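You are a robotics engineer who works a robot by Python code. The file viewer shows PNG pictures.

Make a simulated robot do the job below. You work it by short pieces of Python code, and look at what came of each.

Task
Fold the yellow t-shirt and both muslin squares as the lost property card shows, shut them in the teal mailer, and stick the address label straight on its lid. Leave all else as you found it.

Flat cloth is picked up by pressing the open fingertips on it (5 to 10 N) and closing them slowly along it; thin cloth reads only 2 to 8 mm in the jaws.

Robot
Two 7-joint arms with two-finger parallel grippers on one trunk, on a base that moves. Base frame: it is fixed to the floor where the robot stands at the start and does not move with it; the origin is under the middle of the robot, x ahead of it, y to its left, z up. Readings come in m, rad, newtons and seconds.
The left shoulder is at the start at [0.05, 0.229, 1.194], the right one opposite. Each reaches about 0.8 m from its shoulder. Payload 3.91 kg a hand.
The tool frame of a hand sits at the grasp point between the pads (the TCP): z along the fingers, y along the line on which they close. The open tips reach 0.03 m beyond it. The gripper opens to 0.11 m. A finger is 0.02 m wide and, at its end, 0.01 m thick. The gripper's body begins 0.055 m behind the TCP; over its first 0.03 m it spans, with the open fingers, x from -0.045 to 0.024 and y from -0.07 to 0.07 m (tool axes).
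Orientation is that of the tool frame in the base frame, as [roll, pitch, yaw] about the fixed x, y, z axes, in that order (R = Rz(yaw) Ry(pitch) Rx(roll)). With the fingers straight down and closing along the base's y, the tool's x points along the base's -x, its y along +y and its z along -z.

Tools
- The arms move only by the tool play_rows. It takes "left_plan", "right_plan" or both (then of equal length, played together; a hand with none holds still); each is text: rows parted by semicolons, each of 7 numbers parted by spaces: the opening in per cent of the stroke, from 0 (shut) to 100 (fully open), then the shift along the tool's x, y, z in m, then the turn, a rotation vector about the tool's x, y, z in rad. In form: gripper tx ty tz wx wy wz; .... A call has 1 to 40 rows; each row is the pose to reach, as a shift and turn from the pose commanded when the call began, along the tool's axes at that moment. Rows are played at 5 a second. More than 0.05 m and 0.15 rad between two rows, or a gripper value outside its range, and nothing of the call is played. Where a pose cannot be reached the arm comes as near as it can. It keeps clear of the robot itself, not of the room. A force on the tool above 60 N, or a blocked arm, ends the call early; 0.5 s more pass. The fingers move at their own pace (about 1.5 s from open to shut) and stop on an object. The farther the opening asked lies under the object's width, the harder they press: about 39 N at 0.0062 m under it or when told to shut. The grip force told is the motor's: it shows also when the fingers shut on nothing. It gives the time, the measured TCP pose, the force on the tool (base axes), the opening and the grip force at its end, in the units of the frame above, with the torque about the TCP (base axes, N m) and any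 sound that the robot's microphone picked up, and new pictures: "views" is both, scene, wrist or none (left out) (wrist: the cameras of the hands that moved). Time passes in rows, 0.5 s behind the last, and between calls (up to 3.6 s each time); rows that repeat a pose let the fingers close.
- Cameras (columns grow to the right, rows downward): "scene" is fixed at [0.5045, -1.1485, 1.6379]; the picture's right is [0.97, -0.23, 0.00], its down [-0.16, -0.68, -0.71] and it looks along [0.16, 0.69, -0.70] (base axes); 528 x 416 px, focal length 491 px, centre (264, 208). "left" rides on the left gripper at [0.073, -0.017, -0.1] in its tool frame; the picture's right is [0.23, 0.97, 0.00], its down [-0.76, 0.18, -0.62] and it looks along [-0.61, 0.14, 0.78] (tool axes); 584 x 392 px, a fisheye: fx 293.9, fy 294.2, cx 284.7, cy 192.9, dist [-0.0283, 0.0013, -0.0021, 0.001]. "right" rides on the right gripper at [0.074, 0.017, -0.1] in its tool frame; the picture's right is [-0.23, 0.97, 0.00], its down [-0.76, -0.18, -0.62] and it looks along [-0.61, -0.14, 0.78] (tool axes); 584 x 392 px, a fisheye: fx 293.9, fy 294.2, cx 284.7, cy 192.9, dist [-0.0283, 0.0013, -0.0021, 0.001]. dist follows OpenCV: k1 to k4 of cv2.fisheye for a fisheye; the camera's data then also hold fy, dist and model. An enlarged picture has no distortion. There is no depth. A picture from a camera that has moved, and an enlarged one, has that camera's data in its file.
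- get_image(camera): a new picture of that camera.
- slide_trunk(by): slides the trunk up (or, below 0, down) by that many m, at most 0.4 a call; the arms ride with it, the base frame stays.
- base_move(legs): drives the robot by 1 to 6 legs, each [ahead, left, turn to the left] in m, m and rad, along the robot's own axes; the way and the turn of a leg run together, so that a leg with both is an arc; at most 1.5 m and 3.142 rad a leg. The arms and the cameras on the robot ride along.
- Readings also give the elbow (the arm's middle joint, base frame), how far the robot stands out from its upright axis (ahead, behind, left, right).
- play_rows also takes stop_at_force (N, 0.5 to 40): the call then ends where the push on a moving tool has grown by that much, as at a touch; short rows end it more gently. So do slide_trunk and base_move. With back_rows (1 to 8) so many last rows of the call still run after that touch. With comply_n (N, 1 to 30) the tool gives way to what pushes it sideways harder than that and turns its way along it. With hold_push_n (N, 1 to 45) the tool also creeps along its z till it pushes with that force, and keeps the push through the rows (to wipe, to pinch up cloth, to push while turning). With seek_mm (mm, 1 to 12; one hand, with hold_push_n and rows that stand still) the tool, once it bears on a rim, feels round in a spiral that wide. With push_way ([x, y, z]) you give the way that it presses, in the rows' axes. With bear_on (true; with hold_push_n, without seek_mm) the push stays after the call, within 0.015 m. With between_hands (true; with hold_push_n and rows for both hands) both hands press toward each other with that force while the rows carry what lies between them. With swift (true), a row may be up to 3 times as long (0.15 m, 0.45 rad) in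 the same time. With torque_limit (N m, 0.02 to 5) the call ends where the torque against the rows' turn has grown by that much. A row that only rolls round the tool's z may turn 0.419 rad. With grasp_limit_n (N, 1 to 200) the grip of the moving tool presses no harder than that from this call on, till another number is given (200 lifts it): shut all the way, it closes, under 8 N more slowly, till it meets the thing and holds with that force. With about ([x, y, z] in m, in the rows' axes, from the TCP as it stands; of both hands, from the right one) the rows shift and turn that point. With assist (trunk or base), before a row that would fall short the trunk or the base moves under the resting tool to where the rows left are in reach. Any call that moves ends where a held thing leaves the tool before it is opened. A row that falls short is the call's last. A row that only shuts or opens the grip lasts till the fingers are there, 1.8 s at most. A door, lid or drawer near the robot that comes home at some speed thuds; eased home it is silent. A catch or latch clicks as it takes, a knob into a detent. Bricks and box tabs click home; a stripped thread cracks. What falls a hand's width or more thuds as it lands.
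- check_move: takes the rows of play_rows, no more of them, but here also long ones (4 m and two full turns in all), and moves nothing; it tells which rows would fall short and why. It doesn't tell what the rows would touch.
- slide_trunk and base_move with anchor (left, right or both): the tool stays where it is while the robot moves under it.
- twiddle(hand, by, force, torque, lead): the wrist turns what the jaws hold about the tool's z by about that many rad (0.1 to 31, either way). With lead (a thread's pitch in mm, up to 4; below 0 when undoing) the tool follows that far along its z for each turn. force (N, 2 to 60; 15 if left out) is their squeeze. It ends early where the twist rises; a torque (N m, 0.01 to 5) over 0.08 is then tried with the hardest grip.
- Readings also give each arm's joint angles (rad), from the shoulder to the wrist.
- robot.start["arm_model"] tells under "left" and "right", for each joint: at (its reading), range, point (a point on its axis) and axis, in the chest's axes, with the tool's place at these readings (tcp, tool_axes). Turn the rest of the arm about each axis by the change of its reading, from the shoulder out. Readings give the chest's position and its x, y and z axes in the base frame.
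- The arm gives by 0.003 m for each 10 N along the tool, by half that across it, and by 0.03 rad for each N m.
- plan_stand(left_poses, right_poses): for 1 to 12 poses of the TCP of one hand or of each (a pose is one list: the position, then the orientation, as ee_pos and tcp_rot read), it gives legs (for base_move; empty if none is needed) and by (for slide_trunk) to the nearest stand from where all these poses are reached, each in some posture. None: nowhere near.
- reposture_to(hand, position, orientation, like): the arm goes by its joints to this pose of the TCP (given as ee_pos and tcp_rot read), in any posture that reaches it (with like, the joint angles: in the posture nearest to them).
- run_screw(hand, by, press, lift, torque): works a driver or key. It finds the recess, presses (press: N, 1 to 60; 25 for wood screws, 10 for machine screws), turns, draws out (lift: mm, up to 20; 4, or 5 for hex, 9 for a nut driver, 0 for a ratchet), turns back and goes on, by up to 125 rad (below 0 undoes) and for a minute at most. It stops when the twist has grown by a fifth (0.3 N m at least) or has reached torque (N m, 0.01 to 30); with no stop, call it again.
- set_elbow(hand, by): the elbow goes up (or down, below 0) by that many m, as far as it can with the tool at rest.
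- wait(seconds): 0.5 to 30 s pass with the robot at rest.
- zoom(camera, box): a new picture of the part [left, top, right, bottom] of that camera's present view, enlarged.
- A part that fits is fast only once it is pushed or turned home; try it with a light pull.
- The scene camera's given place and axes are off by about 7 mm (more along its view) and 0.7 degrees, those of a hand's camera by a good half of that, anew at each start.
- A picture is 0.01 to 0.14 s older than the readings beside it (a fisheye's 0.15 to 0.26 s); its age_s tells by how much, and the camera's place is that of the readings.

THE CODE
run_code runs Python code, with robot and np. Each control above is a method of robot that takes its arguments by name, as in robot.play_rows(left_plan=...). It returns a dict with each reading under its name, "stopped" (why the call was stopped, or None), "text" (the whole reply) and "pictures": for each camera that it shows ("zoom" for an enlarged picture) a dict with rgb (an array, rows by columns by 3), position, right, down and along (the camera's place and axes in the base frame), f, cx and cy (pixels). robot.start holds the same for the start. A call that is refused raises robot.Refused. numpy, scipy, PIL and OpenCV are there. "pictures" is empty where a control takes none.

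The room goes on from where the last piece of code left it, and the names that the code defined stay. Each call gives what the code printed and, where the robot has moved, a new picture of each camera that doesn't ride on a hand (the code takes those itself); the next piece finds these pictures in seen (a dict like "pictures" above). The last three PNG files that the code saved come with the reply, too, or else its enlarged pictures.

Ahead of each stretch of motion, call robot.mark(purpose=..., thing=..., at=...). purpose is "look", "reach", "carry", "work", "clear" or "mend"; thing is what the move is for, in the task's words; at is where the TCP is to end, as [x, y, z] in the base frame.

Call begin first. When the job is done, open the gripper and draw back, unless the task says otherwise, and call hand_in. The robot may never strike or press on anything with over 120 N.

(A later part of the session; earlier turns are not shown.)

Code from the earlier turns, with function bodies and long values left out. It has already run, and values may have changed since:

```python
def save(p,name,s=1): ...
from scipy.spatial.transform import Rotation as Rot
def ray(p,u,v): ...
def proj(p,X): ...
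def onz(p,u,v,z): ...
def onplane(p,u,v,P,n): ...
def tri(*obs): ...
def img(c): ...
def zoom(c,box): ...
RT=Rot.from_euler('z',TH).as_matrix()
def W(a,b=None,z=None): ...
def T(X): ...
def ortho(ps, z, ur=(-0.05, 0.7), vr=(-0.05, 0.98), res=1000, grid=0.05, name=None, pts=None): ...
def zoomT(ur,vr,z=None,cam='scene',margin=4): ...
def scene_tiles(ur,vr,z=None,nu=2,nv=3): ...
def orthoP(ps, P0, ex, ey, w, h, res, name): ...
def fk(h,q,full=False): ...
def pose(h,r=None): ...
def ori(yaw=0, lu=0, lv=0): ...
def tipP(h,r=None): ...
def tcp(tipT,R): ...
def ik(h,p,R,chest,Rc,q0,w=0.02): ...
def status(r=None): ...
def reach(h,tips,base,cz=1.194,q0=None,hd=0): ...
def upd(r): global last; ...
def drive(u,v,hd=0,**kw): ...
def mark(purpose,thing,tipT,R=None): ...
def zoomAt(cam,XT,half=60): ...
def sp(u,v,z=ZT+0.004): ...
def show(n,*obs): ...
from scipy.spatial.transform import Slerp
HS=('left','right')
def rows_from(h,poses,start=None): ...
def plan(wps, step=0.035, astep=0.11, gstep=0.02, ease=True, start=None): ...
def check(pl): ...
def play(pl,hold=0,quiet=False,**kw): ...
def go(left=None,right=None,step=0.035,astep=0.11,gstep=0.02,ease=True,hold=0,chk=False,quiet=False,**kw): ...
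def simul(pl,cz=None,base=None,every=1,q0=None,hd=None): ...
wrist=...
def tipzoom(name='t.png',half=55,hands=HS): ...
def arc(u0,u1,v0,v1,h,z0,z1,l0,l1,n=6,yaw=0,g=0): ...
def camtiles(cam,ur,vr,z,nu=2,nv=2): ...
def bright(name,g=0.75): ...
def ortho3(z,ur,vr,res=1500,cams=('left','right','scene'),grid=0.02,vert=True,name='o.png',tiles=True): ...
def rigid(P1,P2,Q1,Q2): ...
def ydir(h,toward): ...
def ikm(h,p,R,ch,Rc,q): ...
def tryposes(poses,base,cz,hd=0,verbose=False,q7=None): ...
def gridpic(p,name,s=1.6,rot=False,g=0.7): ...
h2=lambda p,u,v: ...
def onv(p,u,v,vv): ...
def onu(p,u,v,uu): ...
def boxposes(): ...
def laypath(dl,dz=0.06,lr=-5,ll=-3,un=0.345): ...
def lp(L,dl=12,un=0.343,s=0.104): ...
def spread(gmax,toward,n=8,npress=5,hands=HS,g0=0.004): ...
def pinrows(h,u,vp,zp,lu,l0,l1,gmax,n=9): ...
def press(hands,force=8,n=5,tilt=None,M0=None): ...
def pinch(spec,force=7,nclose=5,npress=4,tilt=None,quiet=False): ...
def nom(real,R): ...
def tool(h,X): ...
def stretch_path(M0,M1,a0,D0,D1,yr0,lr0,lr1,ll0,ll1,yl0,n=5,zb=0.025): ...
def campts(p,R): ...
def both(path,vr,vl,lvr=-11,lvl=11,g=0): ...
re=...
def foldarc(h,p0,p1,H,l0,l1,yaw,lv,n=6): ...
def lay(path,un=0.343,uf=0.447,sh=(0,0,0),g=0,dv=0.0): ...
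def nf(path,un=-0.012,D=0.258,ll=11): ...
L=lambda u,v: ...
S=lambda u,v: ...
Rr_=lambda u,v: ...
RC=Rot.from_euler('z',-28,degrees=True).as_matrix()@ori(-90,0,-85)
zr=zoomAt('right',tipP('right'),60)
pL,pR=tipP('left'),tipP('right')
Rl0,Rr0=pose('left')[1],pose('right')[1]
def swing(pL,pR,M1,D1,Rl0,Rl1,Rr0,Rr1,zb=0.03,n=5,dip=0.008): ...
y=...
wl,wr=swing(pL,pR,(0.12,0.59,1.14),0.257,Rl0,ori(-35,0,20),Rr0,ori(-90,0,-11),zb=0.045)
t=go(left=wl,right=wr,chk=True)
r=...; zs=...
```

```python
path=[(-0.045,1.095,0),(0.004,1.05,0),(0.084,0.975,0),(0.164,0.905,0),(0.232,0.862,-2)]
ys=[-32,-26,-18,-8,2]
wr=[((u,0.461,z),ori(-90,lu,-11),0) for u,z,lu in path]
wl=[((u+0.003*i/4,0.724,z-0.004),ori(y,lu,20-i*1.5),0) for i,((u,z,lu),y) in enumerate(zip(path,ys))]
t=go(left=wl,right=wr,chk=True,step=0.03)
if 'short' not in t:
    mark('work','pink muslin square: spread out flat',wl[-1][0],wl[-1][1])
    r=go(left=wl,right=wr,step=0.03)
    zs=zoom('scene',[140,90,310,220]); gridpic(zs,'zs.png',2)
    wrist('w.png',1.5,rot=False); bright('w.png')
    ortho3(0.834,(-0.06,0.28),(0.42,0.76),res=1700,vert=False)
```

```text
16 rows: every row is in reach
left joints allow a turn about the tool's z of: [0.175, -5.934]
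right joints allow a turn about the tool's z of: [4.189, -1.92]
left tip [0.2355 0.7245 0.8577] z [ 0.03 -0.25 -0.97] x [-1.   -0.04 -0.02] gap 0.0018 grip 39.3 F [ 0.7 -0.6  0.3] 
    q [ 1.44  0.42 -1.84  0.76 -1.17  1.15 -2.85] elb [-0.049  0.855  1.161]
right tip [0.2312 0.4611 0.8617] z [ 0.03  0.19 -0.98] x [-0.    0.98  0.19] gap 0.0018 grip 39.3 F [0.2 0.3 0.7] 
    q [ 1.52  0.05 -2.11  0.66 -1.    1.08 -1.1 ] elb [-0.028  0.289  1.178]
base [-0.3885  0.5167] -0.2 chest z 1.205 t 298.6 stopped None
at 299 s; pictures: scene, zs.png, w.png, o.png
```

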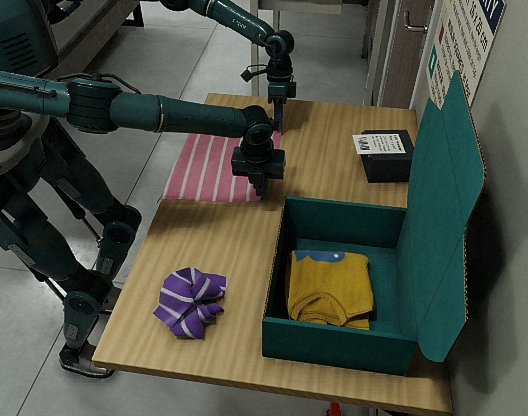

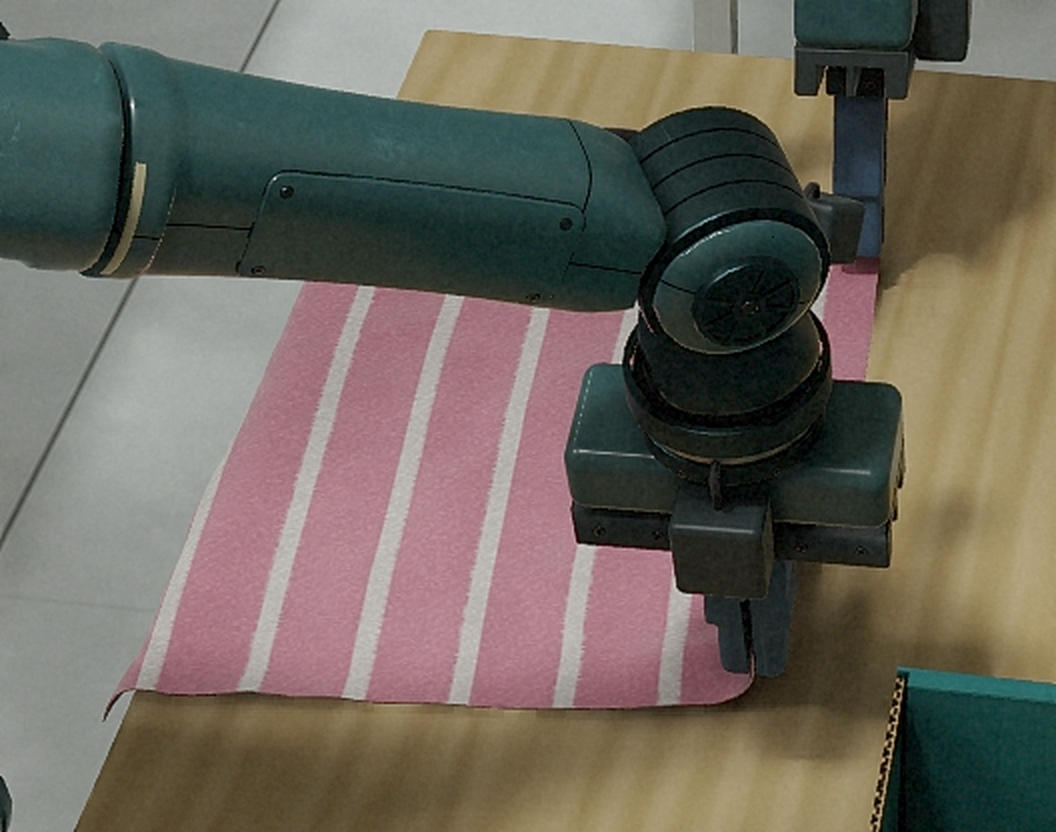

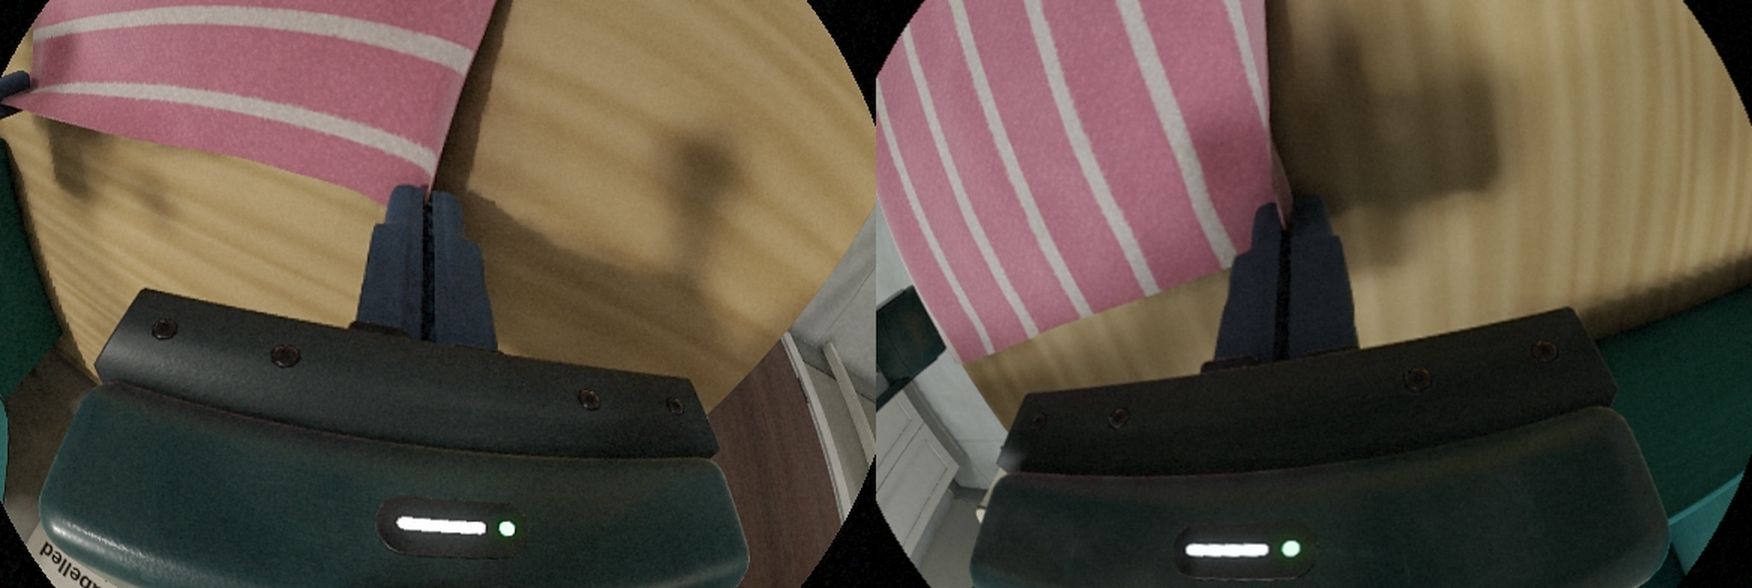

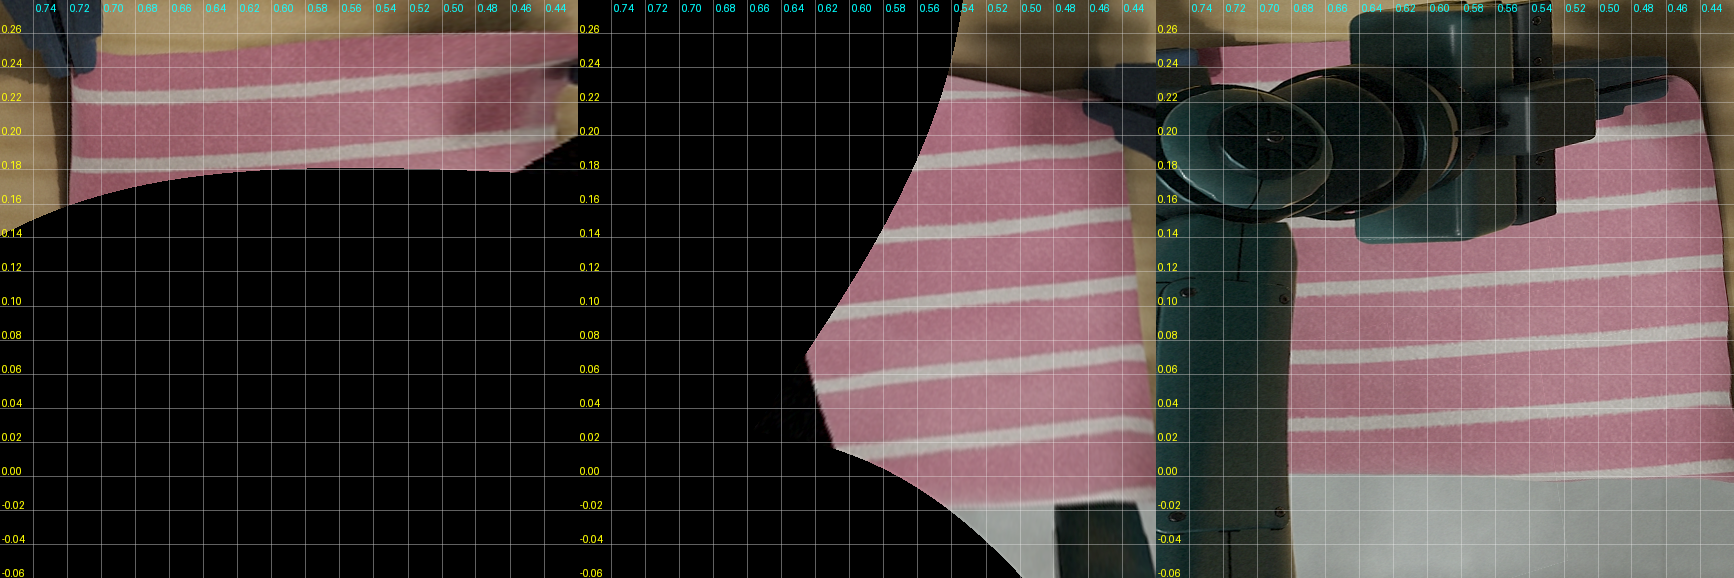

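```python
wr=[((0.2435,0.461,0.861),ori(-90,-4,-11),0)]; wl=[((0.264,0.723,0.857),ori(4,-8,14),0)]
t=go(left=wl,right=wr,chk=True,step=0.012)
if 'short' not in t:
    r=go(left=wl,right=wr,step=0.012,quiet=True)
    zs=zoom('scene',[140,150,240,220]); gridpic(zs,'zs.png',2)
    ortho3(0.834,(-0.06,0.30),(0.40,0.76),res=1600,vert=False)
```

```text
3 rows: every row is in reach
at 300 s; pictures: scene, zs.png, o.png
```

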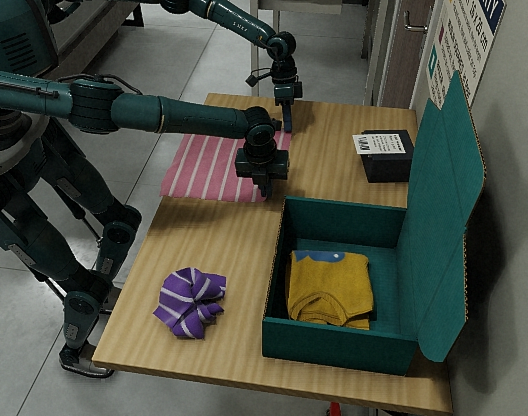

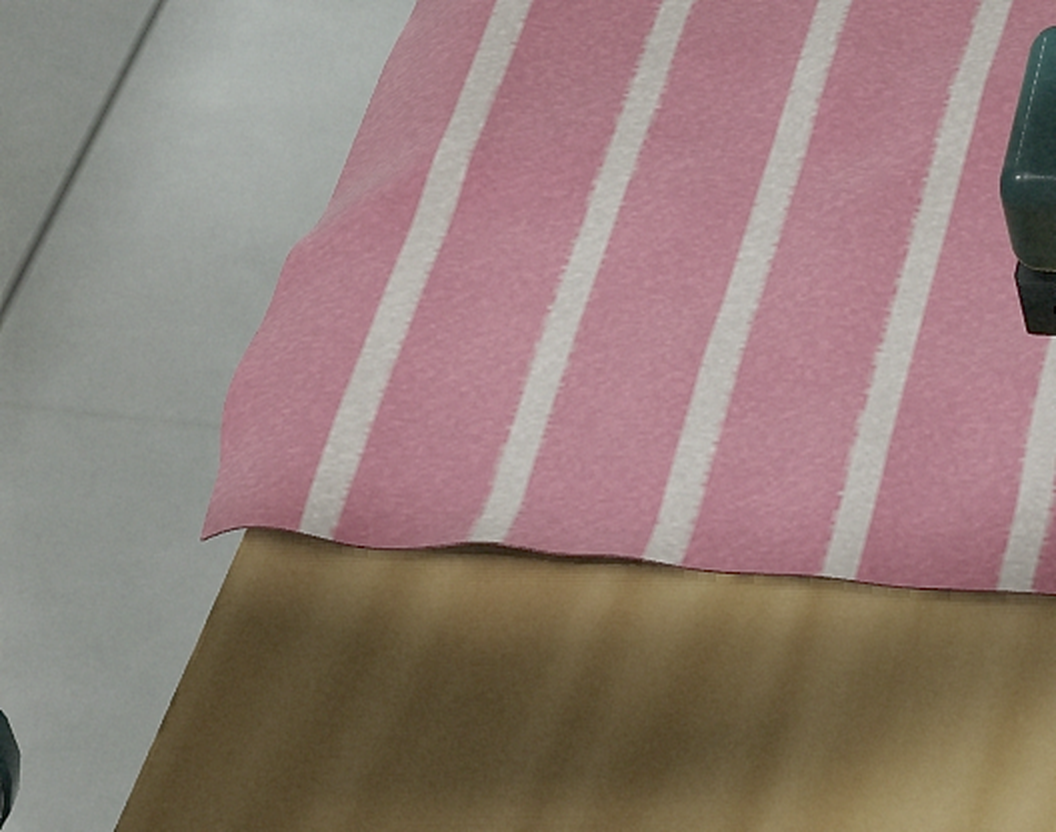

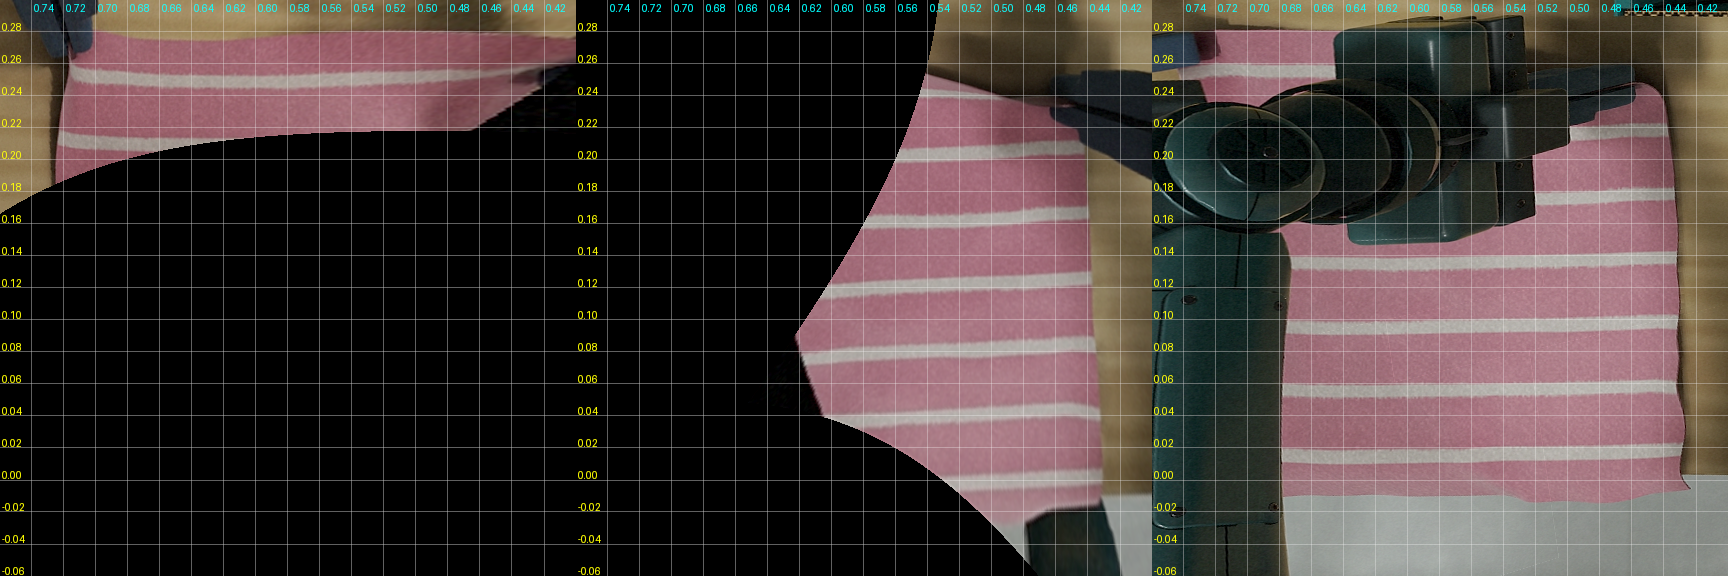

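```python
def foldarc2(p0,p1,H,l0,l1,y0,y1,lv,n=6):
    w=[]
    for i in range(1,n+1):
        a=i/n; c=(1-np.cos(np.pi*a))/2; c=0.75*c+0.25*a
        p=np.array(p0)+(np.array(p1)-np.array(p0))*np.array([c,a,a])+[0,0,H*np.sin(np.pi*a)]
        w.append((p,ori(y0+(y1-y0)*c,l0+(l1-l0)*a,lv),0))
    return w
for y in (-80,-70,-60):
    wl=foldarc2(tipP('left'),(-0.006,0.713,0.8535),0.072,-8,-28,4,y,14)
    wr=foldarc2(tipP('right'),(0.004,0.453,0.8555),0.072,-4,-33,-90,-90,-11)
    ex=lambda w:[(w[-1][0]+[-0.03,0,0.014],w[-1][1],0.013)]
    t=go(left=wl+ex(wl),right=wr+ex(wr),chk=True,step=0.025,astep=0.14)
    if 'short' not in t: break
if 'short' not in t:
    mark('work','pink muslin square: first fold in half',wr[-1][0],wr[-1][1])
    r=go(left=wl,right=wr,step=0.025,astep=0.14)
    zs=zoom('scene',[130,100,270,220]); gridpic(zs,'zs.png',2)
    wrist('w.png',1.5,rot=False); bright('w.png')
```

```text
16 rows: every row is in reach
left joints allow a turn about the tool's z of: [0.349, -6.283]
right joints allow a turn about the tool's z of: [3.142, -4.014]
left tip [-0.006   0.7141  0.8543] z [ 0.47 -0.24 -0.85] x [-0.1   0.94 -0.32] gap 0.0018 grip 38.6 F [ 0.8 -2.5  0.1] 
    q [ 1.53  1.12 -2.22  2.32 -2.68  0.81 -2.85] elb [-0.185  1.018  1.187]
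right tip [0.0041 0.4537 0.8549] z [ 0.54  0.18 -0.82] x [-0.05  0.98  0.18] gap 0.0018 grip 38.9 F [0.6 1.6 1.2] 
    q [ 1.57  0.46 -2.25  2.22 -2.7   1.15  0.63] elb [-0.053  0.166  1.192]
base [-0.3885  0.5167] -0.2 chest z 1.206 t 304.2 stopped None
at 304 s; pictures: scene, zs.png, w.png
```

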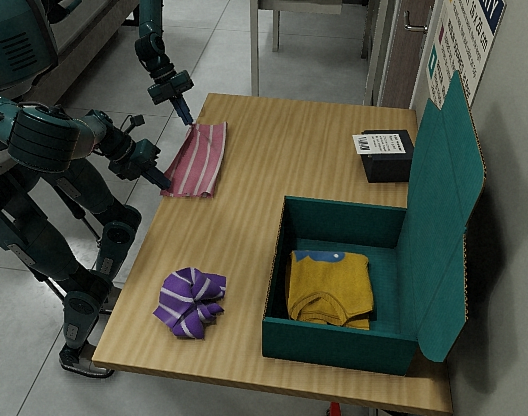

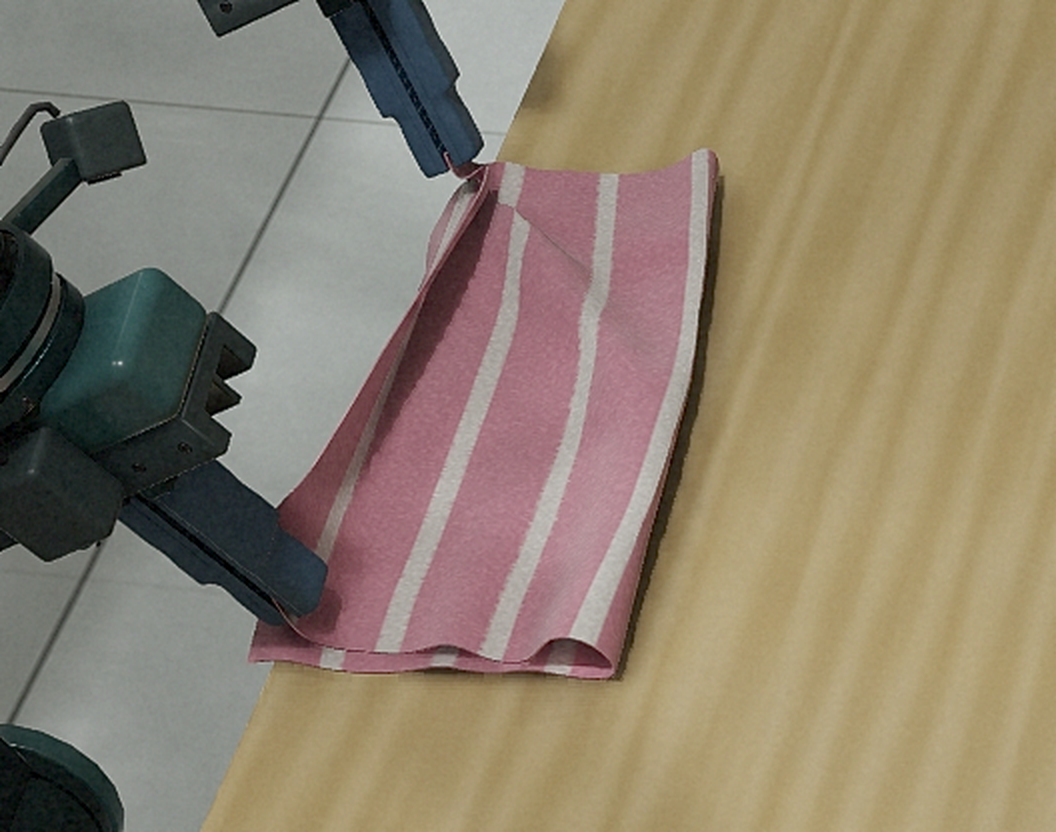

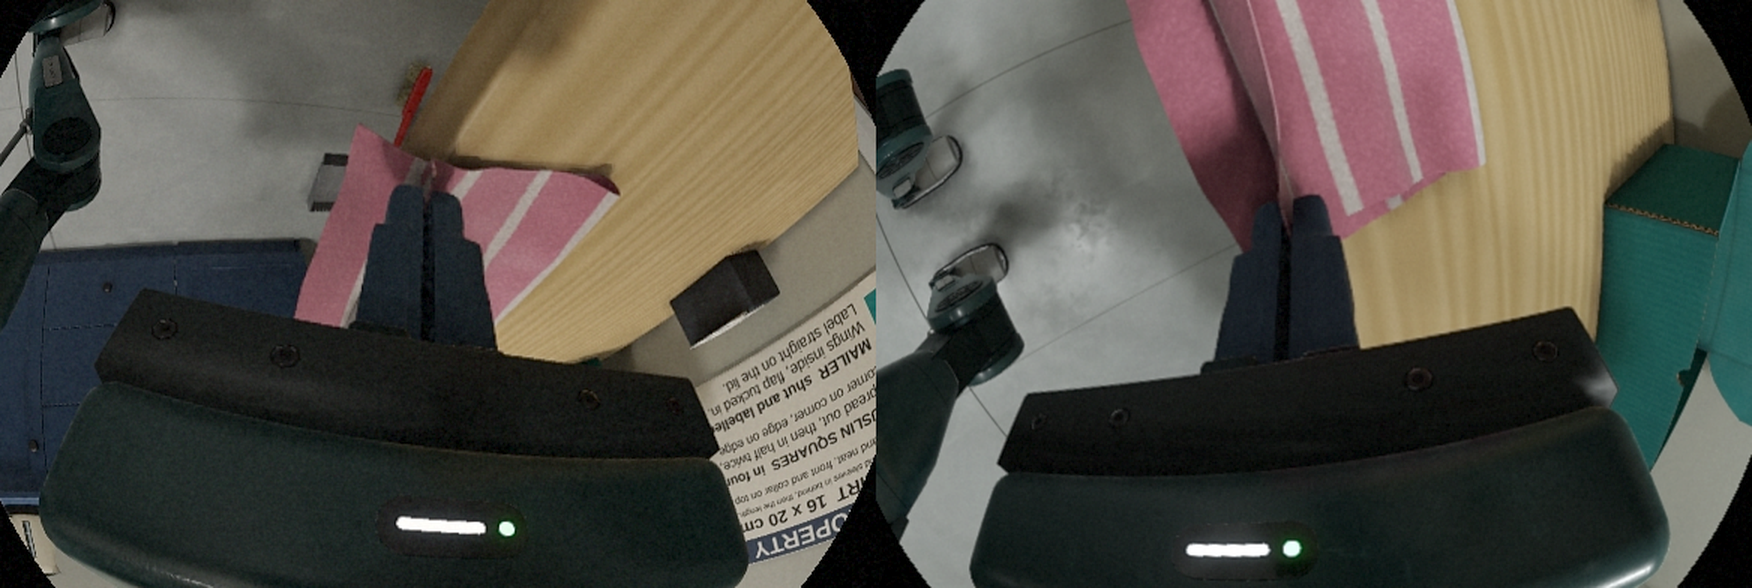

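```python
ortho3(0.835,(-0.06,0.18),(0.40,0.76),res=1600,vert=False)
a=zoomAt('left',tipP('left'),75); gridpic(a,'z1.png',1.4,g=0.55)
c=zoomAt('scene',(0.0,0.44,0.84),22); gridpic(c,'z3.png',1.6,g=0.6)
```

```text
at 304 s; pictures: o.png, z1.png, z3.png
```

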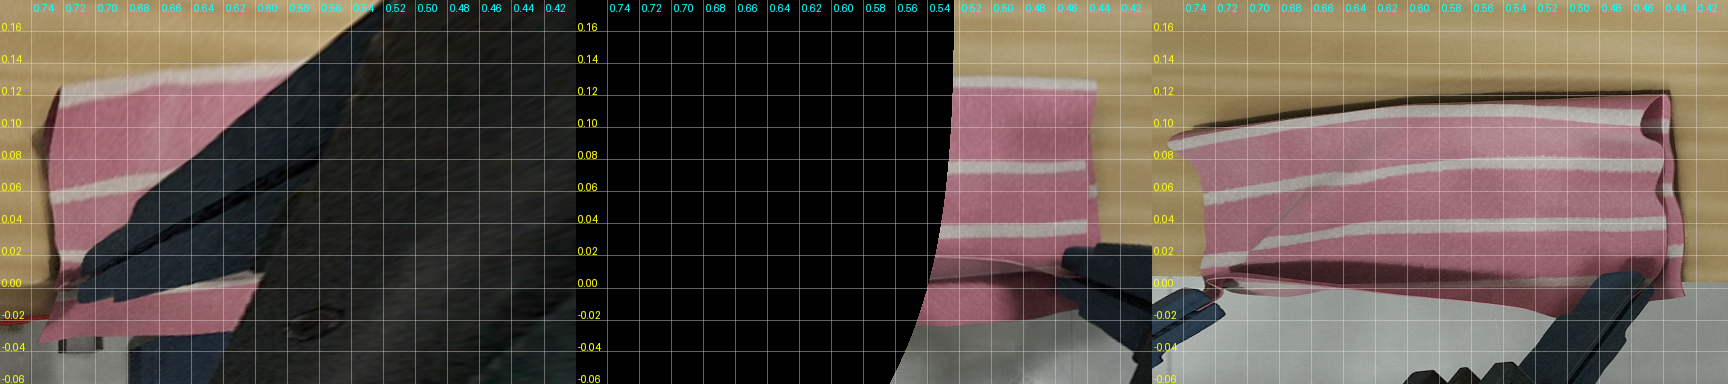

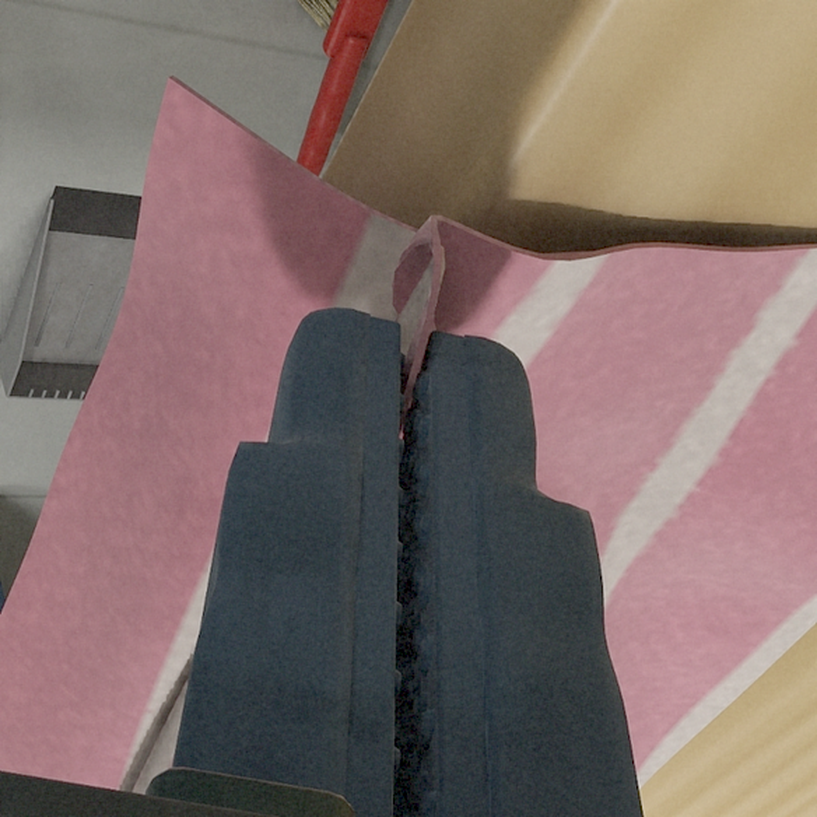

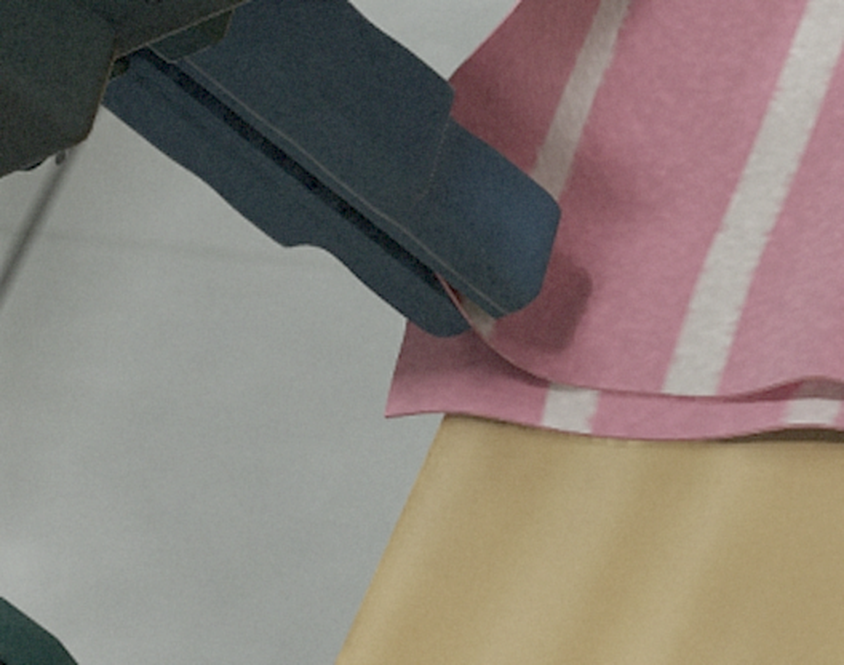

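```python
Rl0,Rr0=pose('left')[1],pose('right')[1]
r=go(left=[((-0.008,0.702,0.856),Rl0,0)],right=[((0.017,0.445,0.852),Rr0,0)],step=0.008,quiet=True)
p,R=pose('right'); pw=(R.T@np.array([0,0,-1.])).round(3).tolist()
rows=[(p,R,0)]*3+[(p+RT@np.array([-0.010*a,0,0]),R,0) for a in (0.33,0.66,1,1)]
r=play({'right':rows},hold_push_n=3.5,push_way=pw)
c=zoomAt('scene',(0.03,0.44,0.84),32); gridpic(c,'z3.png',1.8,g=0.6)
```

```text
right joints allow a turn about the tool's z of: [3.142, -4.014]
left tip [-0.0077  0.702   0.8553] z [ 0.47 -0.24 -0.85] x [-0.1   0.94 -0.32] gap 0.0018 grip 39.3 F [ 0.7 -1.6  0. ] 
    q [ 1.52  1.08 -2.2   2.33 -2.68  0.85 -2.82] elb [-0.175  1.012  1.184]
right tip [0.0078 0.4447 0.8499] z [ 0.55  0.17 -0.82] x [-0.05  0.98  0.18] gap 0.0018 grip 39.0 F [1.4 0.6 3.2] 
    q [ 1.54  0.51 -2.23  2.22 -2.72  1.15  0.59] elb [-0.059  0.152  1.182]
base [-0.3885  0.5167] -0.2 chest z 1.2044 t 306.6 stopped None
at 307 s; pictures: scene, z3.png
```

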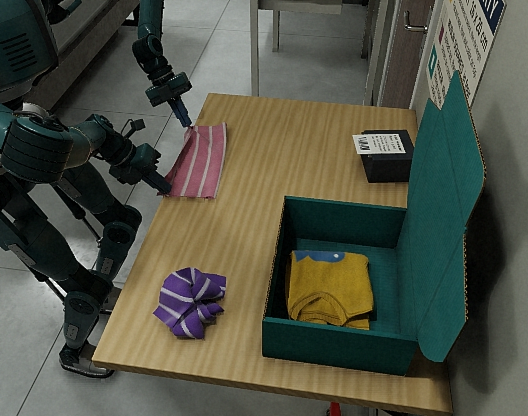

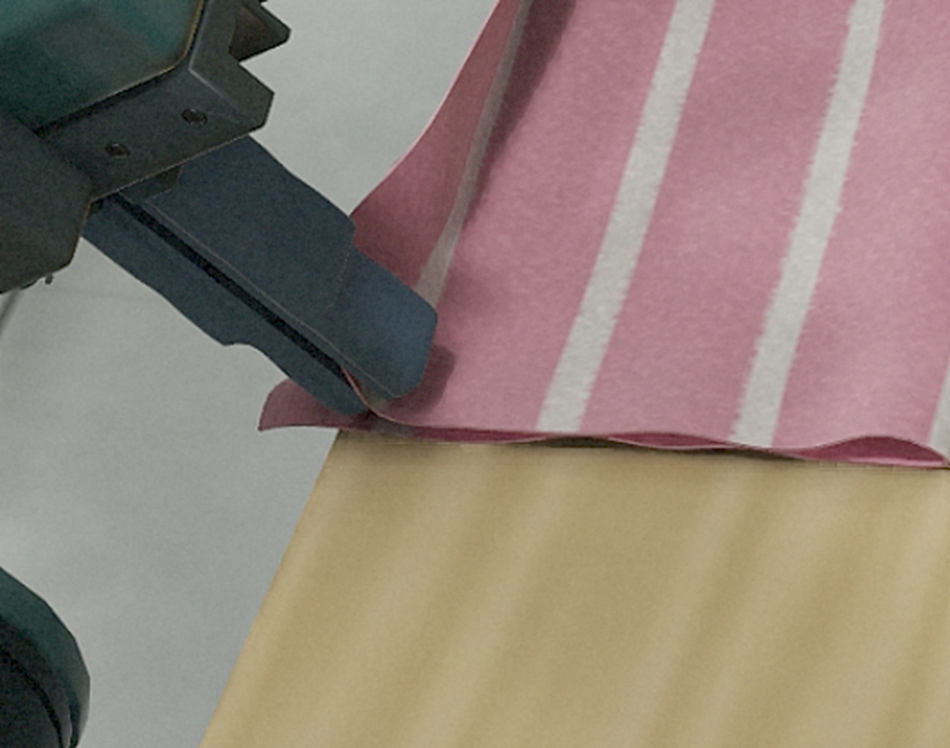

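```python
RG=Rot.from_euler('z',-25,degrees=True).as_matrix()@ori(0,0,-75); dG=RT.T@RG[:,2]; print(dG)
RF=ori(180,6,0)
pl_,pr_=tipP('left'),tipP('right'); Rl0,Rr0=pose('left')[1],pose('right')[1]
G0=np.array([-0.013,0.455,0.836])-0.009*dG
Rm=Slerp([0,1],Rot.from_matrix([Rr0,RG]))
wl=[(pl_+[-0.001,0,0.003],Rl0,0.013),(pl_+[-0.016,0.012,0.03],Rl0,0.016),((0.03,0.69,0.93),ori(0,-12,8),0.03),((0.07,0.61,0.93),ori(90,0,4),0.04),((0.098,0.475,0.895),RF,0.048)]
wr=[(pr_+[-0.002,0,0.005],Rr0,0.013),(pr_+[-0.028,0,0.018],Rr0,0.014),((-0.035,0.425,0.885),Rm(0.35).as_matrix(),0.025),((-0.045,0.405,0.875),Rm(0.7).as_matrix(),0.03),(G0-0.05*dG,RG,0.035)]
t=go(left=wl,right=wr,chk=True,step=[0.02,0.014,0.03,0.035,0.035],astep=0.145)
simul(plan({'left':wl,'right':wr},step=[0.02,0.014,0.03,0.035,0.035],astep=0.145),every=8)
def bodypts(p,R,g=0.035):
    P=[(x,y,z) for x in (-0.045,0.024) for y in (-0.07,0,0.07) for z in (-0.055,-0.085)]+[(x,y,-0.11) for x in (0.06,0.11) for y in (-0.035,0.035)]+[(x,s*(g/2+0.011),0.039) for x in (-0.009,0.009) for s in (-1,1)]
    return np.array([T(p+R@np.array(q)) for q in P])
def tclear(rows):
    o=[]
    for p,R,g in rows:
        B=bodypts(p,R,g); o.append(round(float(np.min(np.maximum(-0.002-B[:,0],B[:,2]-0.8325))),3))
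    return o
print(tclear(plan({'left':wl+[(None,None,None)],'right':wr+[(G0,RG,0.035)]},astep=0.145)['right']))
```

```text
[ 0.4082  0.8754 -0.2588]
37 rows: right hand would fall short: row 8, 9, 10, 11, 12, 13, 14, 15, 16, 17, 18, 19, 20, 21, 22, 23, 24, 25, 26, 27, 28, 29, 30, 31 (row 8: joint 5 at its end (1 is at the shoulder); short by 0.006 m and 0.07 rad; another posture of the arm reaches the last pose; with assist the robot looks for a place from which the rows are in reach)
left 0 [-0.008  0.702  0.857] err 0.000 0.00 [ 1.52  1.08 -2.2   2.33 -2.68  0.85 -2.82] elb [-0.18  1.01  1.18]
left 8 [-0.001  0.706  0.917] err 0.000 0.00 [ 1.66  1.06 -2.01  2.36 -2.17  1.08 -2.35] elb [-0.17  1.01  1.21]
left 16 [0.043 0.675 0.93 ] err 0.000 0.00 [ 1.63  0.83 -1.84  2.05 -1.77  1.21 -1.44] elb [-0.11  0.96  1.21]
left 24 [0.07  0.611 0.93 ] err 0.000 0.00 [ 1.58  0.55 -1.76  1.73 -1.57  1.33 -0.41] elb [-0.06  0.89  1.2 ]
left 32 [0.091 0.521 0.91 ] err 0.000 0.00 [ 1.54  0.18 -1.77  1.35 -1.5   1.39  0.69] elb [-0.03  0.78  1.19]
left 36 [0.098 0.475 0.895] err 0.000 0.00 [ 1.49  0.01 -1.77  1.11 -1.46  1.41  1.09] elb [-0.03  0.73  1.18]
right 0 [0.007 0.445 0.853] err 0.000 0.00 [ 1.54  0.51 -2.22  2.23 -2.72  1.15  0.59] elb [-0.06  0.15  1.18]
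right 8 [-0.03   0.437  0.88 ] err 0.007 0.08 [ 1.01  0.85 -1.68  2.42 -2.84  1.23 -0.02] elb [-0.15  0.07  1.09]
right 16 [-0.039  0.418  0.884] err 0.000 0.00 [-0.46  0.16 -0.13  2.42 -2.62  1.09 -1.82] elb [-0.46  0.24  0.92]
right 24 [-0.045  0.405  0.875] err 0.000 0.00 [-0.5   0.42 -0.06  2.28 -2.06  0.81 -2.25] elb [-0.46  0.16  0.95]
right 32 [-0.041  0.404  0.86 ] err 0.000 0.00 [-0.43  0.48 -0.07  2.07 -1.59  0.83 -2.8 ] elb [-0.43  0.15  0.95]
right 36 [-0.037  0.403  0.851] err 0.000 0.00 [-0.37  0.4  -0.02  1.97 -1.51  0.99 -2.98] elb [-0.42  0.17  0.93]
[0.003, 0.02, 0.03, 0.033, 0.035, 0.036, 0.037, 0.037, 0.038, 0.038, 0.038, 0.039, 0.039, 0.04, 0.04, 0.041, 0.041, 0.042, 0.042, 0.042, 0.042, 0.042, 0.042, 0.041, 0.04, 0.04, 0.039, 0.038, 0.037, 0.035, 0.034, 0.032, 0.03, 0.028, 0.026, 0.014, 0.006]
at 307 s; pictures: scene
```

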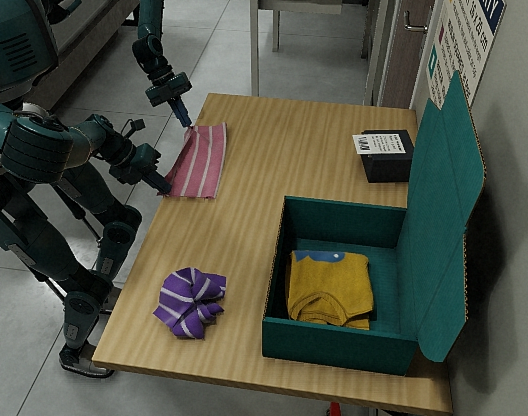

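```python
def brief(pl):
    kw={h+'_plan':rows_from(h,v[:40]) for h,v in pl.items()}
    t=robot.check_move(**kw)['text']
    return (len(next(iter(pl.values()))),re.findall(r'(left|right) hand would fall short: (row [\d, ]+) \(row \d+: ([^;(]+)[^;]*; short by ([\d.]+ m and [\d.]+)',t) or t[:200])
for al,pit in ((25,75),(25,65),(20,60),(10,50)):
  RG=Rot.from_euler('z',-al,degrees=True).as_matrix()@ori(0,0,-pit); dG=RT.T@RG[:,2]; G0=np.array([-0.013,0.455,0.836])-0.009*dG
  for m1,m2 in ((ori(-70,-15,-15),ori(-35,-14,-45)),(ori(-75,-12,-25),ori(-45,-12,-55)),(ori(-60,-20,-10),ori(-20,-18,-35))):
    wr=[(pr_+[-0.028,0,0.018],Rr0,0.014),((-0.03,0.425,0.885),m1,0.025),((-0.04,0.405,0.875),m2,0.03),(G0-0.05*dG,RG,0.035),(G0,RG,0.035)]
    pl=plan({'right':wr},astep=0.14); print(al,pit,brief(pl))
```

```text
25 75 (17, 'every row is in reach')
25 75 (17, 'every row is in reach')
25 75 (18, 'every row is in reach')
25 65 (16, 'every row is in reach')
25 65 (16, 'every row is in reach')
25 65 (17, 'every row is in reach')
20 60 (15, 'every row is in reach')
20 60 (16, 'every row is in reach')
20 60 (16, 'every row is in reach')
10 50 (16, 'every row is in reach')
10 50 (17, 'every row is in reach')
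10 50 (16, 'every row is in reach')
at 307 s; pictures: scene
```

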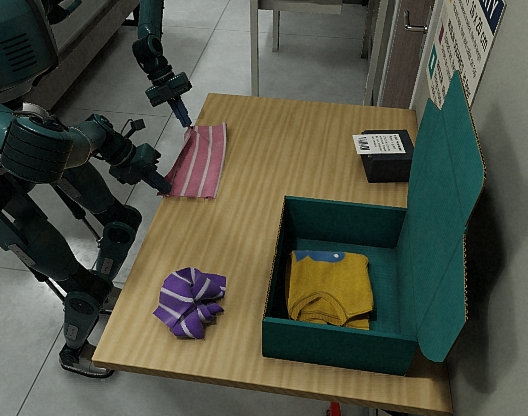

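```python
RG=Rot.from_euler('z',-25,degrees=True).as_matrix()@ori(0,0,-70); dG=RT.T@RG[:,2]; G0=np.array([-0.013,0.455,0.836])-0.009*dG
m1,m2=ori(-75,-12,-25),ori(-45,-12,-52)
wr=[(pr_+[-0.002,0,0.005],Rr0,0.013),(pr_+[-0.028,0,0.018],Rr0,0.014),((-0.03,0.425,0.885),m1,0.025),((-0.04,0.405,0.875),m2,0.03),(G0-0.055*dG,RG,0.035)]
wl=[(pl_+[-0.001,0,0.003],Rl0,0.013),(pl_+[-0.016,0.012,0.03],Rl0,0.016),((0.03,0.69,0.93),ori(0,-12,8),0.03),((0.07,0.62,0.93),ori(90,0,4),0.04),((0.098,0.475,0.895),RF,0.048)]
b1=brief(plan({'right':wr+[(G0,RG,0.035),((0,0.47,0.90),ori(0,-15,-40),0),((0.03,0.5,1.05),ori(0,-10,-8),0)]},astep=0.14)); print(b1)
b2=brief(plan({'left':wl,'right':wr},step=[0.02,0.014,0.03,0.035,0.035],astep=0.145)); print(b2)
if 'every' in b1[1] and 'every' in b2[1]:
    mark('reach','pink muslin square: both layers at one end',G0,RG)
    r=go(left=wl[:1],right=wr[:1],gstep=0.007,quiet=True)
    r=go(left=wl[1:],right=wr[1:],step=[0.014,0.03,0.035,0.035],astep=0.145)
    M0={h:np.array(r[h+'_moment']) for h in HS}
    zs=zoom('scene',[130,100,270,220]); gridpic(zs,'zs.png',2)
    wrist('w.png',1.5,rot=False); bright('w.png')
    ortho3(0.835,(-0.06,0.18),(0.40,0.76),res=1600,vert=False)
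```

```text
(26, 'every row is in reach')
(37, 'every row is in reach')
left joints allow a turn about the tool's z of: [4.014, -1.92]
right joints allow a turn about the tool's z of: [6.283, -0.175]
left tip [0.0992 0.4755 0.894 ] z [-0.1   0.   -0.99] x [ 0.99  0.01 -0.1 ] gap 0.0483 grip 0.0 F [ 0.4 -0.5  0.1] 
    q [ 1.48  0.01 -1.74  1.1  -1.48  1.42  1.1 ] elb [-0.028  0.729  1.172]
right tip [-0.0379  0.401   0.8578] z [ 0.4   0.85 -0.34] x [-0.91  0.42  0.  ] gap 0.0347 grip 0.0 F [2.  0.6 4.1] 
    q [-0.14  1.   -0.58  2.04 -1.13  0.39 -3.  ] elb [-0.346  0.033  1.029]
base [-0.3885  0.5167] -0.2 chest z 1.2051 t 315.2 stopped None
at 315 s; pictures: scene, zs.png, w.png, o.png
```

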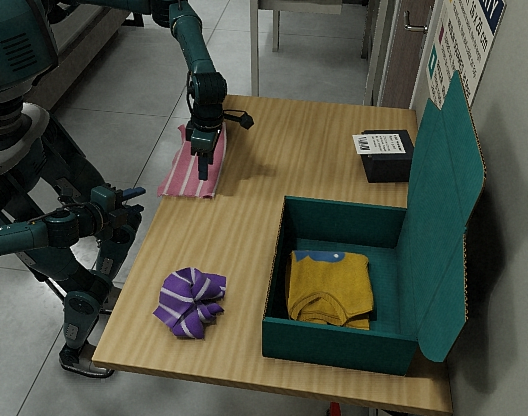

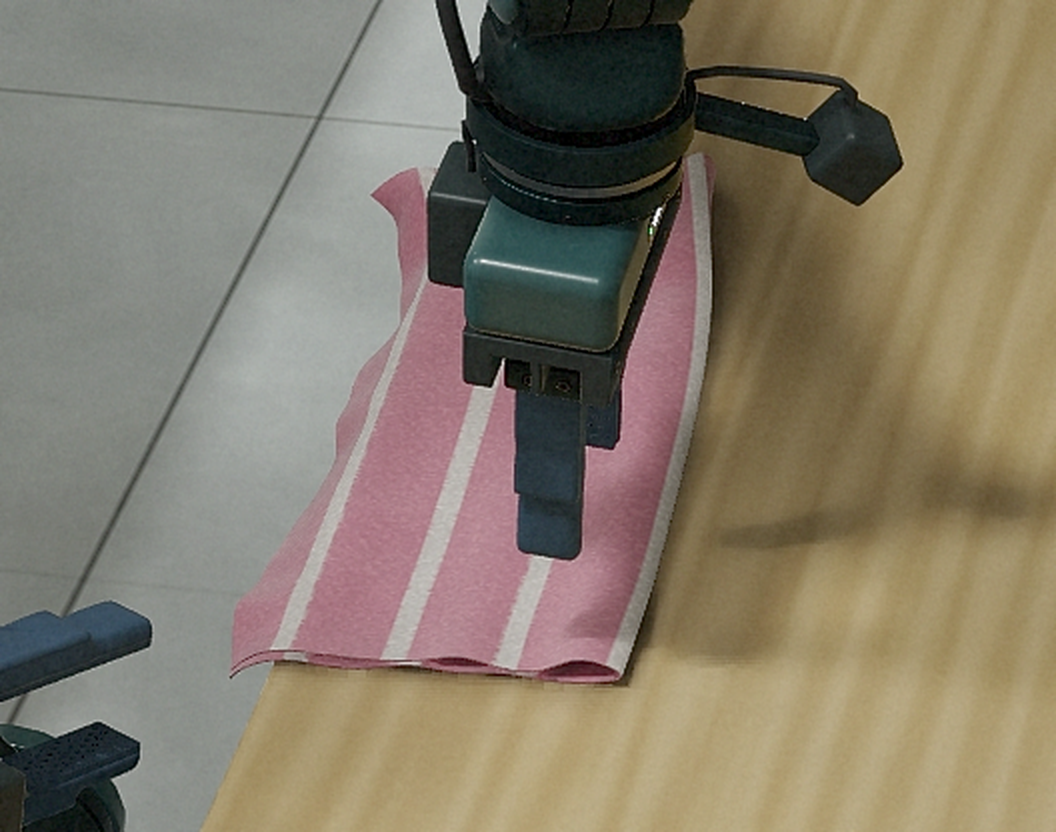

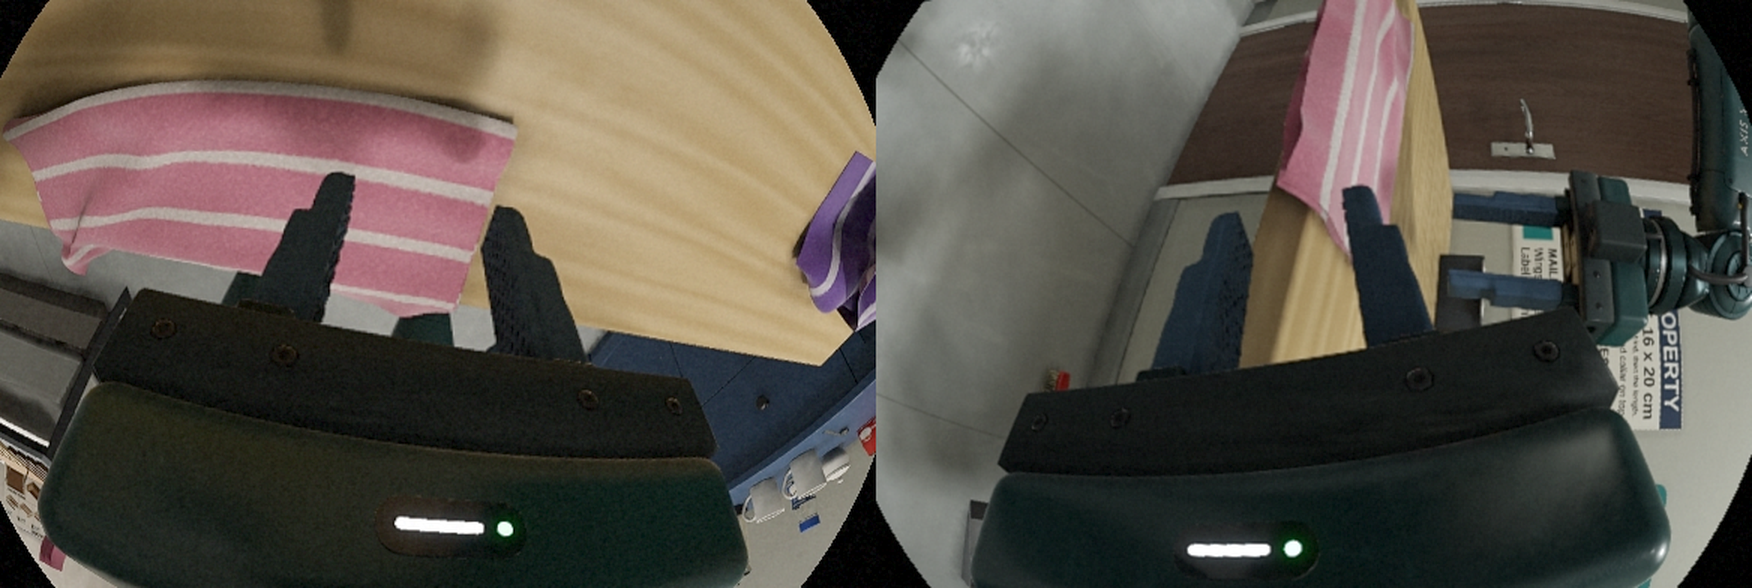

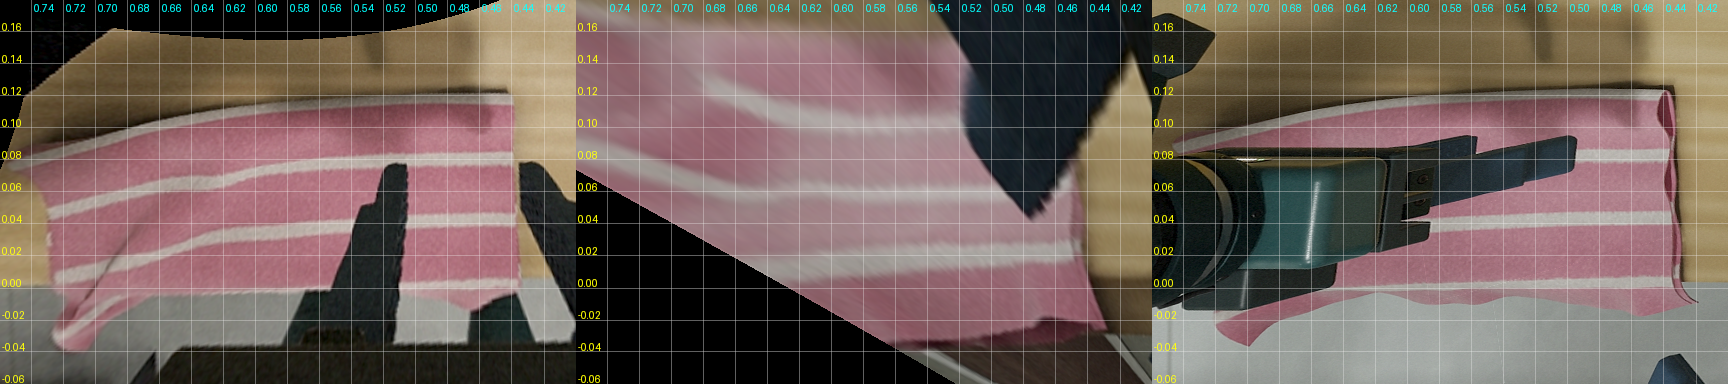

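```python
zr=zoom('right',[200,60,360,220]); gridpic(zr,'zr.png',1.7,g=0.6)
zs=zoom('scene',[125,170,185,215]); gridpic(zs,'zs.png',2)
```

```text
at 315 s; pictures: zr.png, zs.png
```

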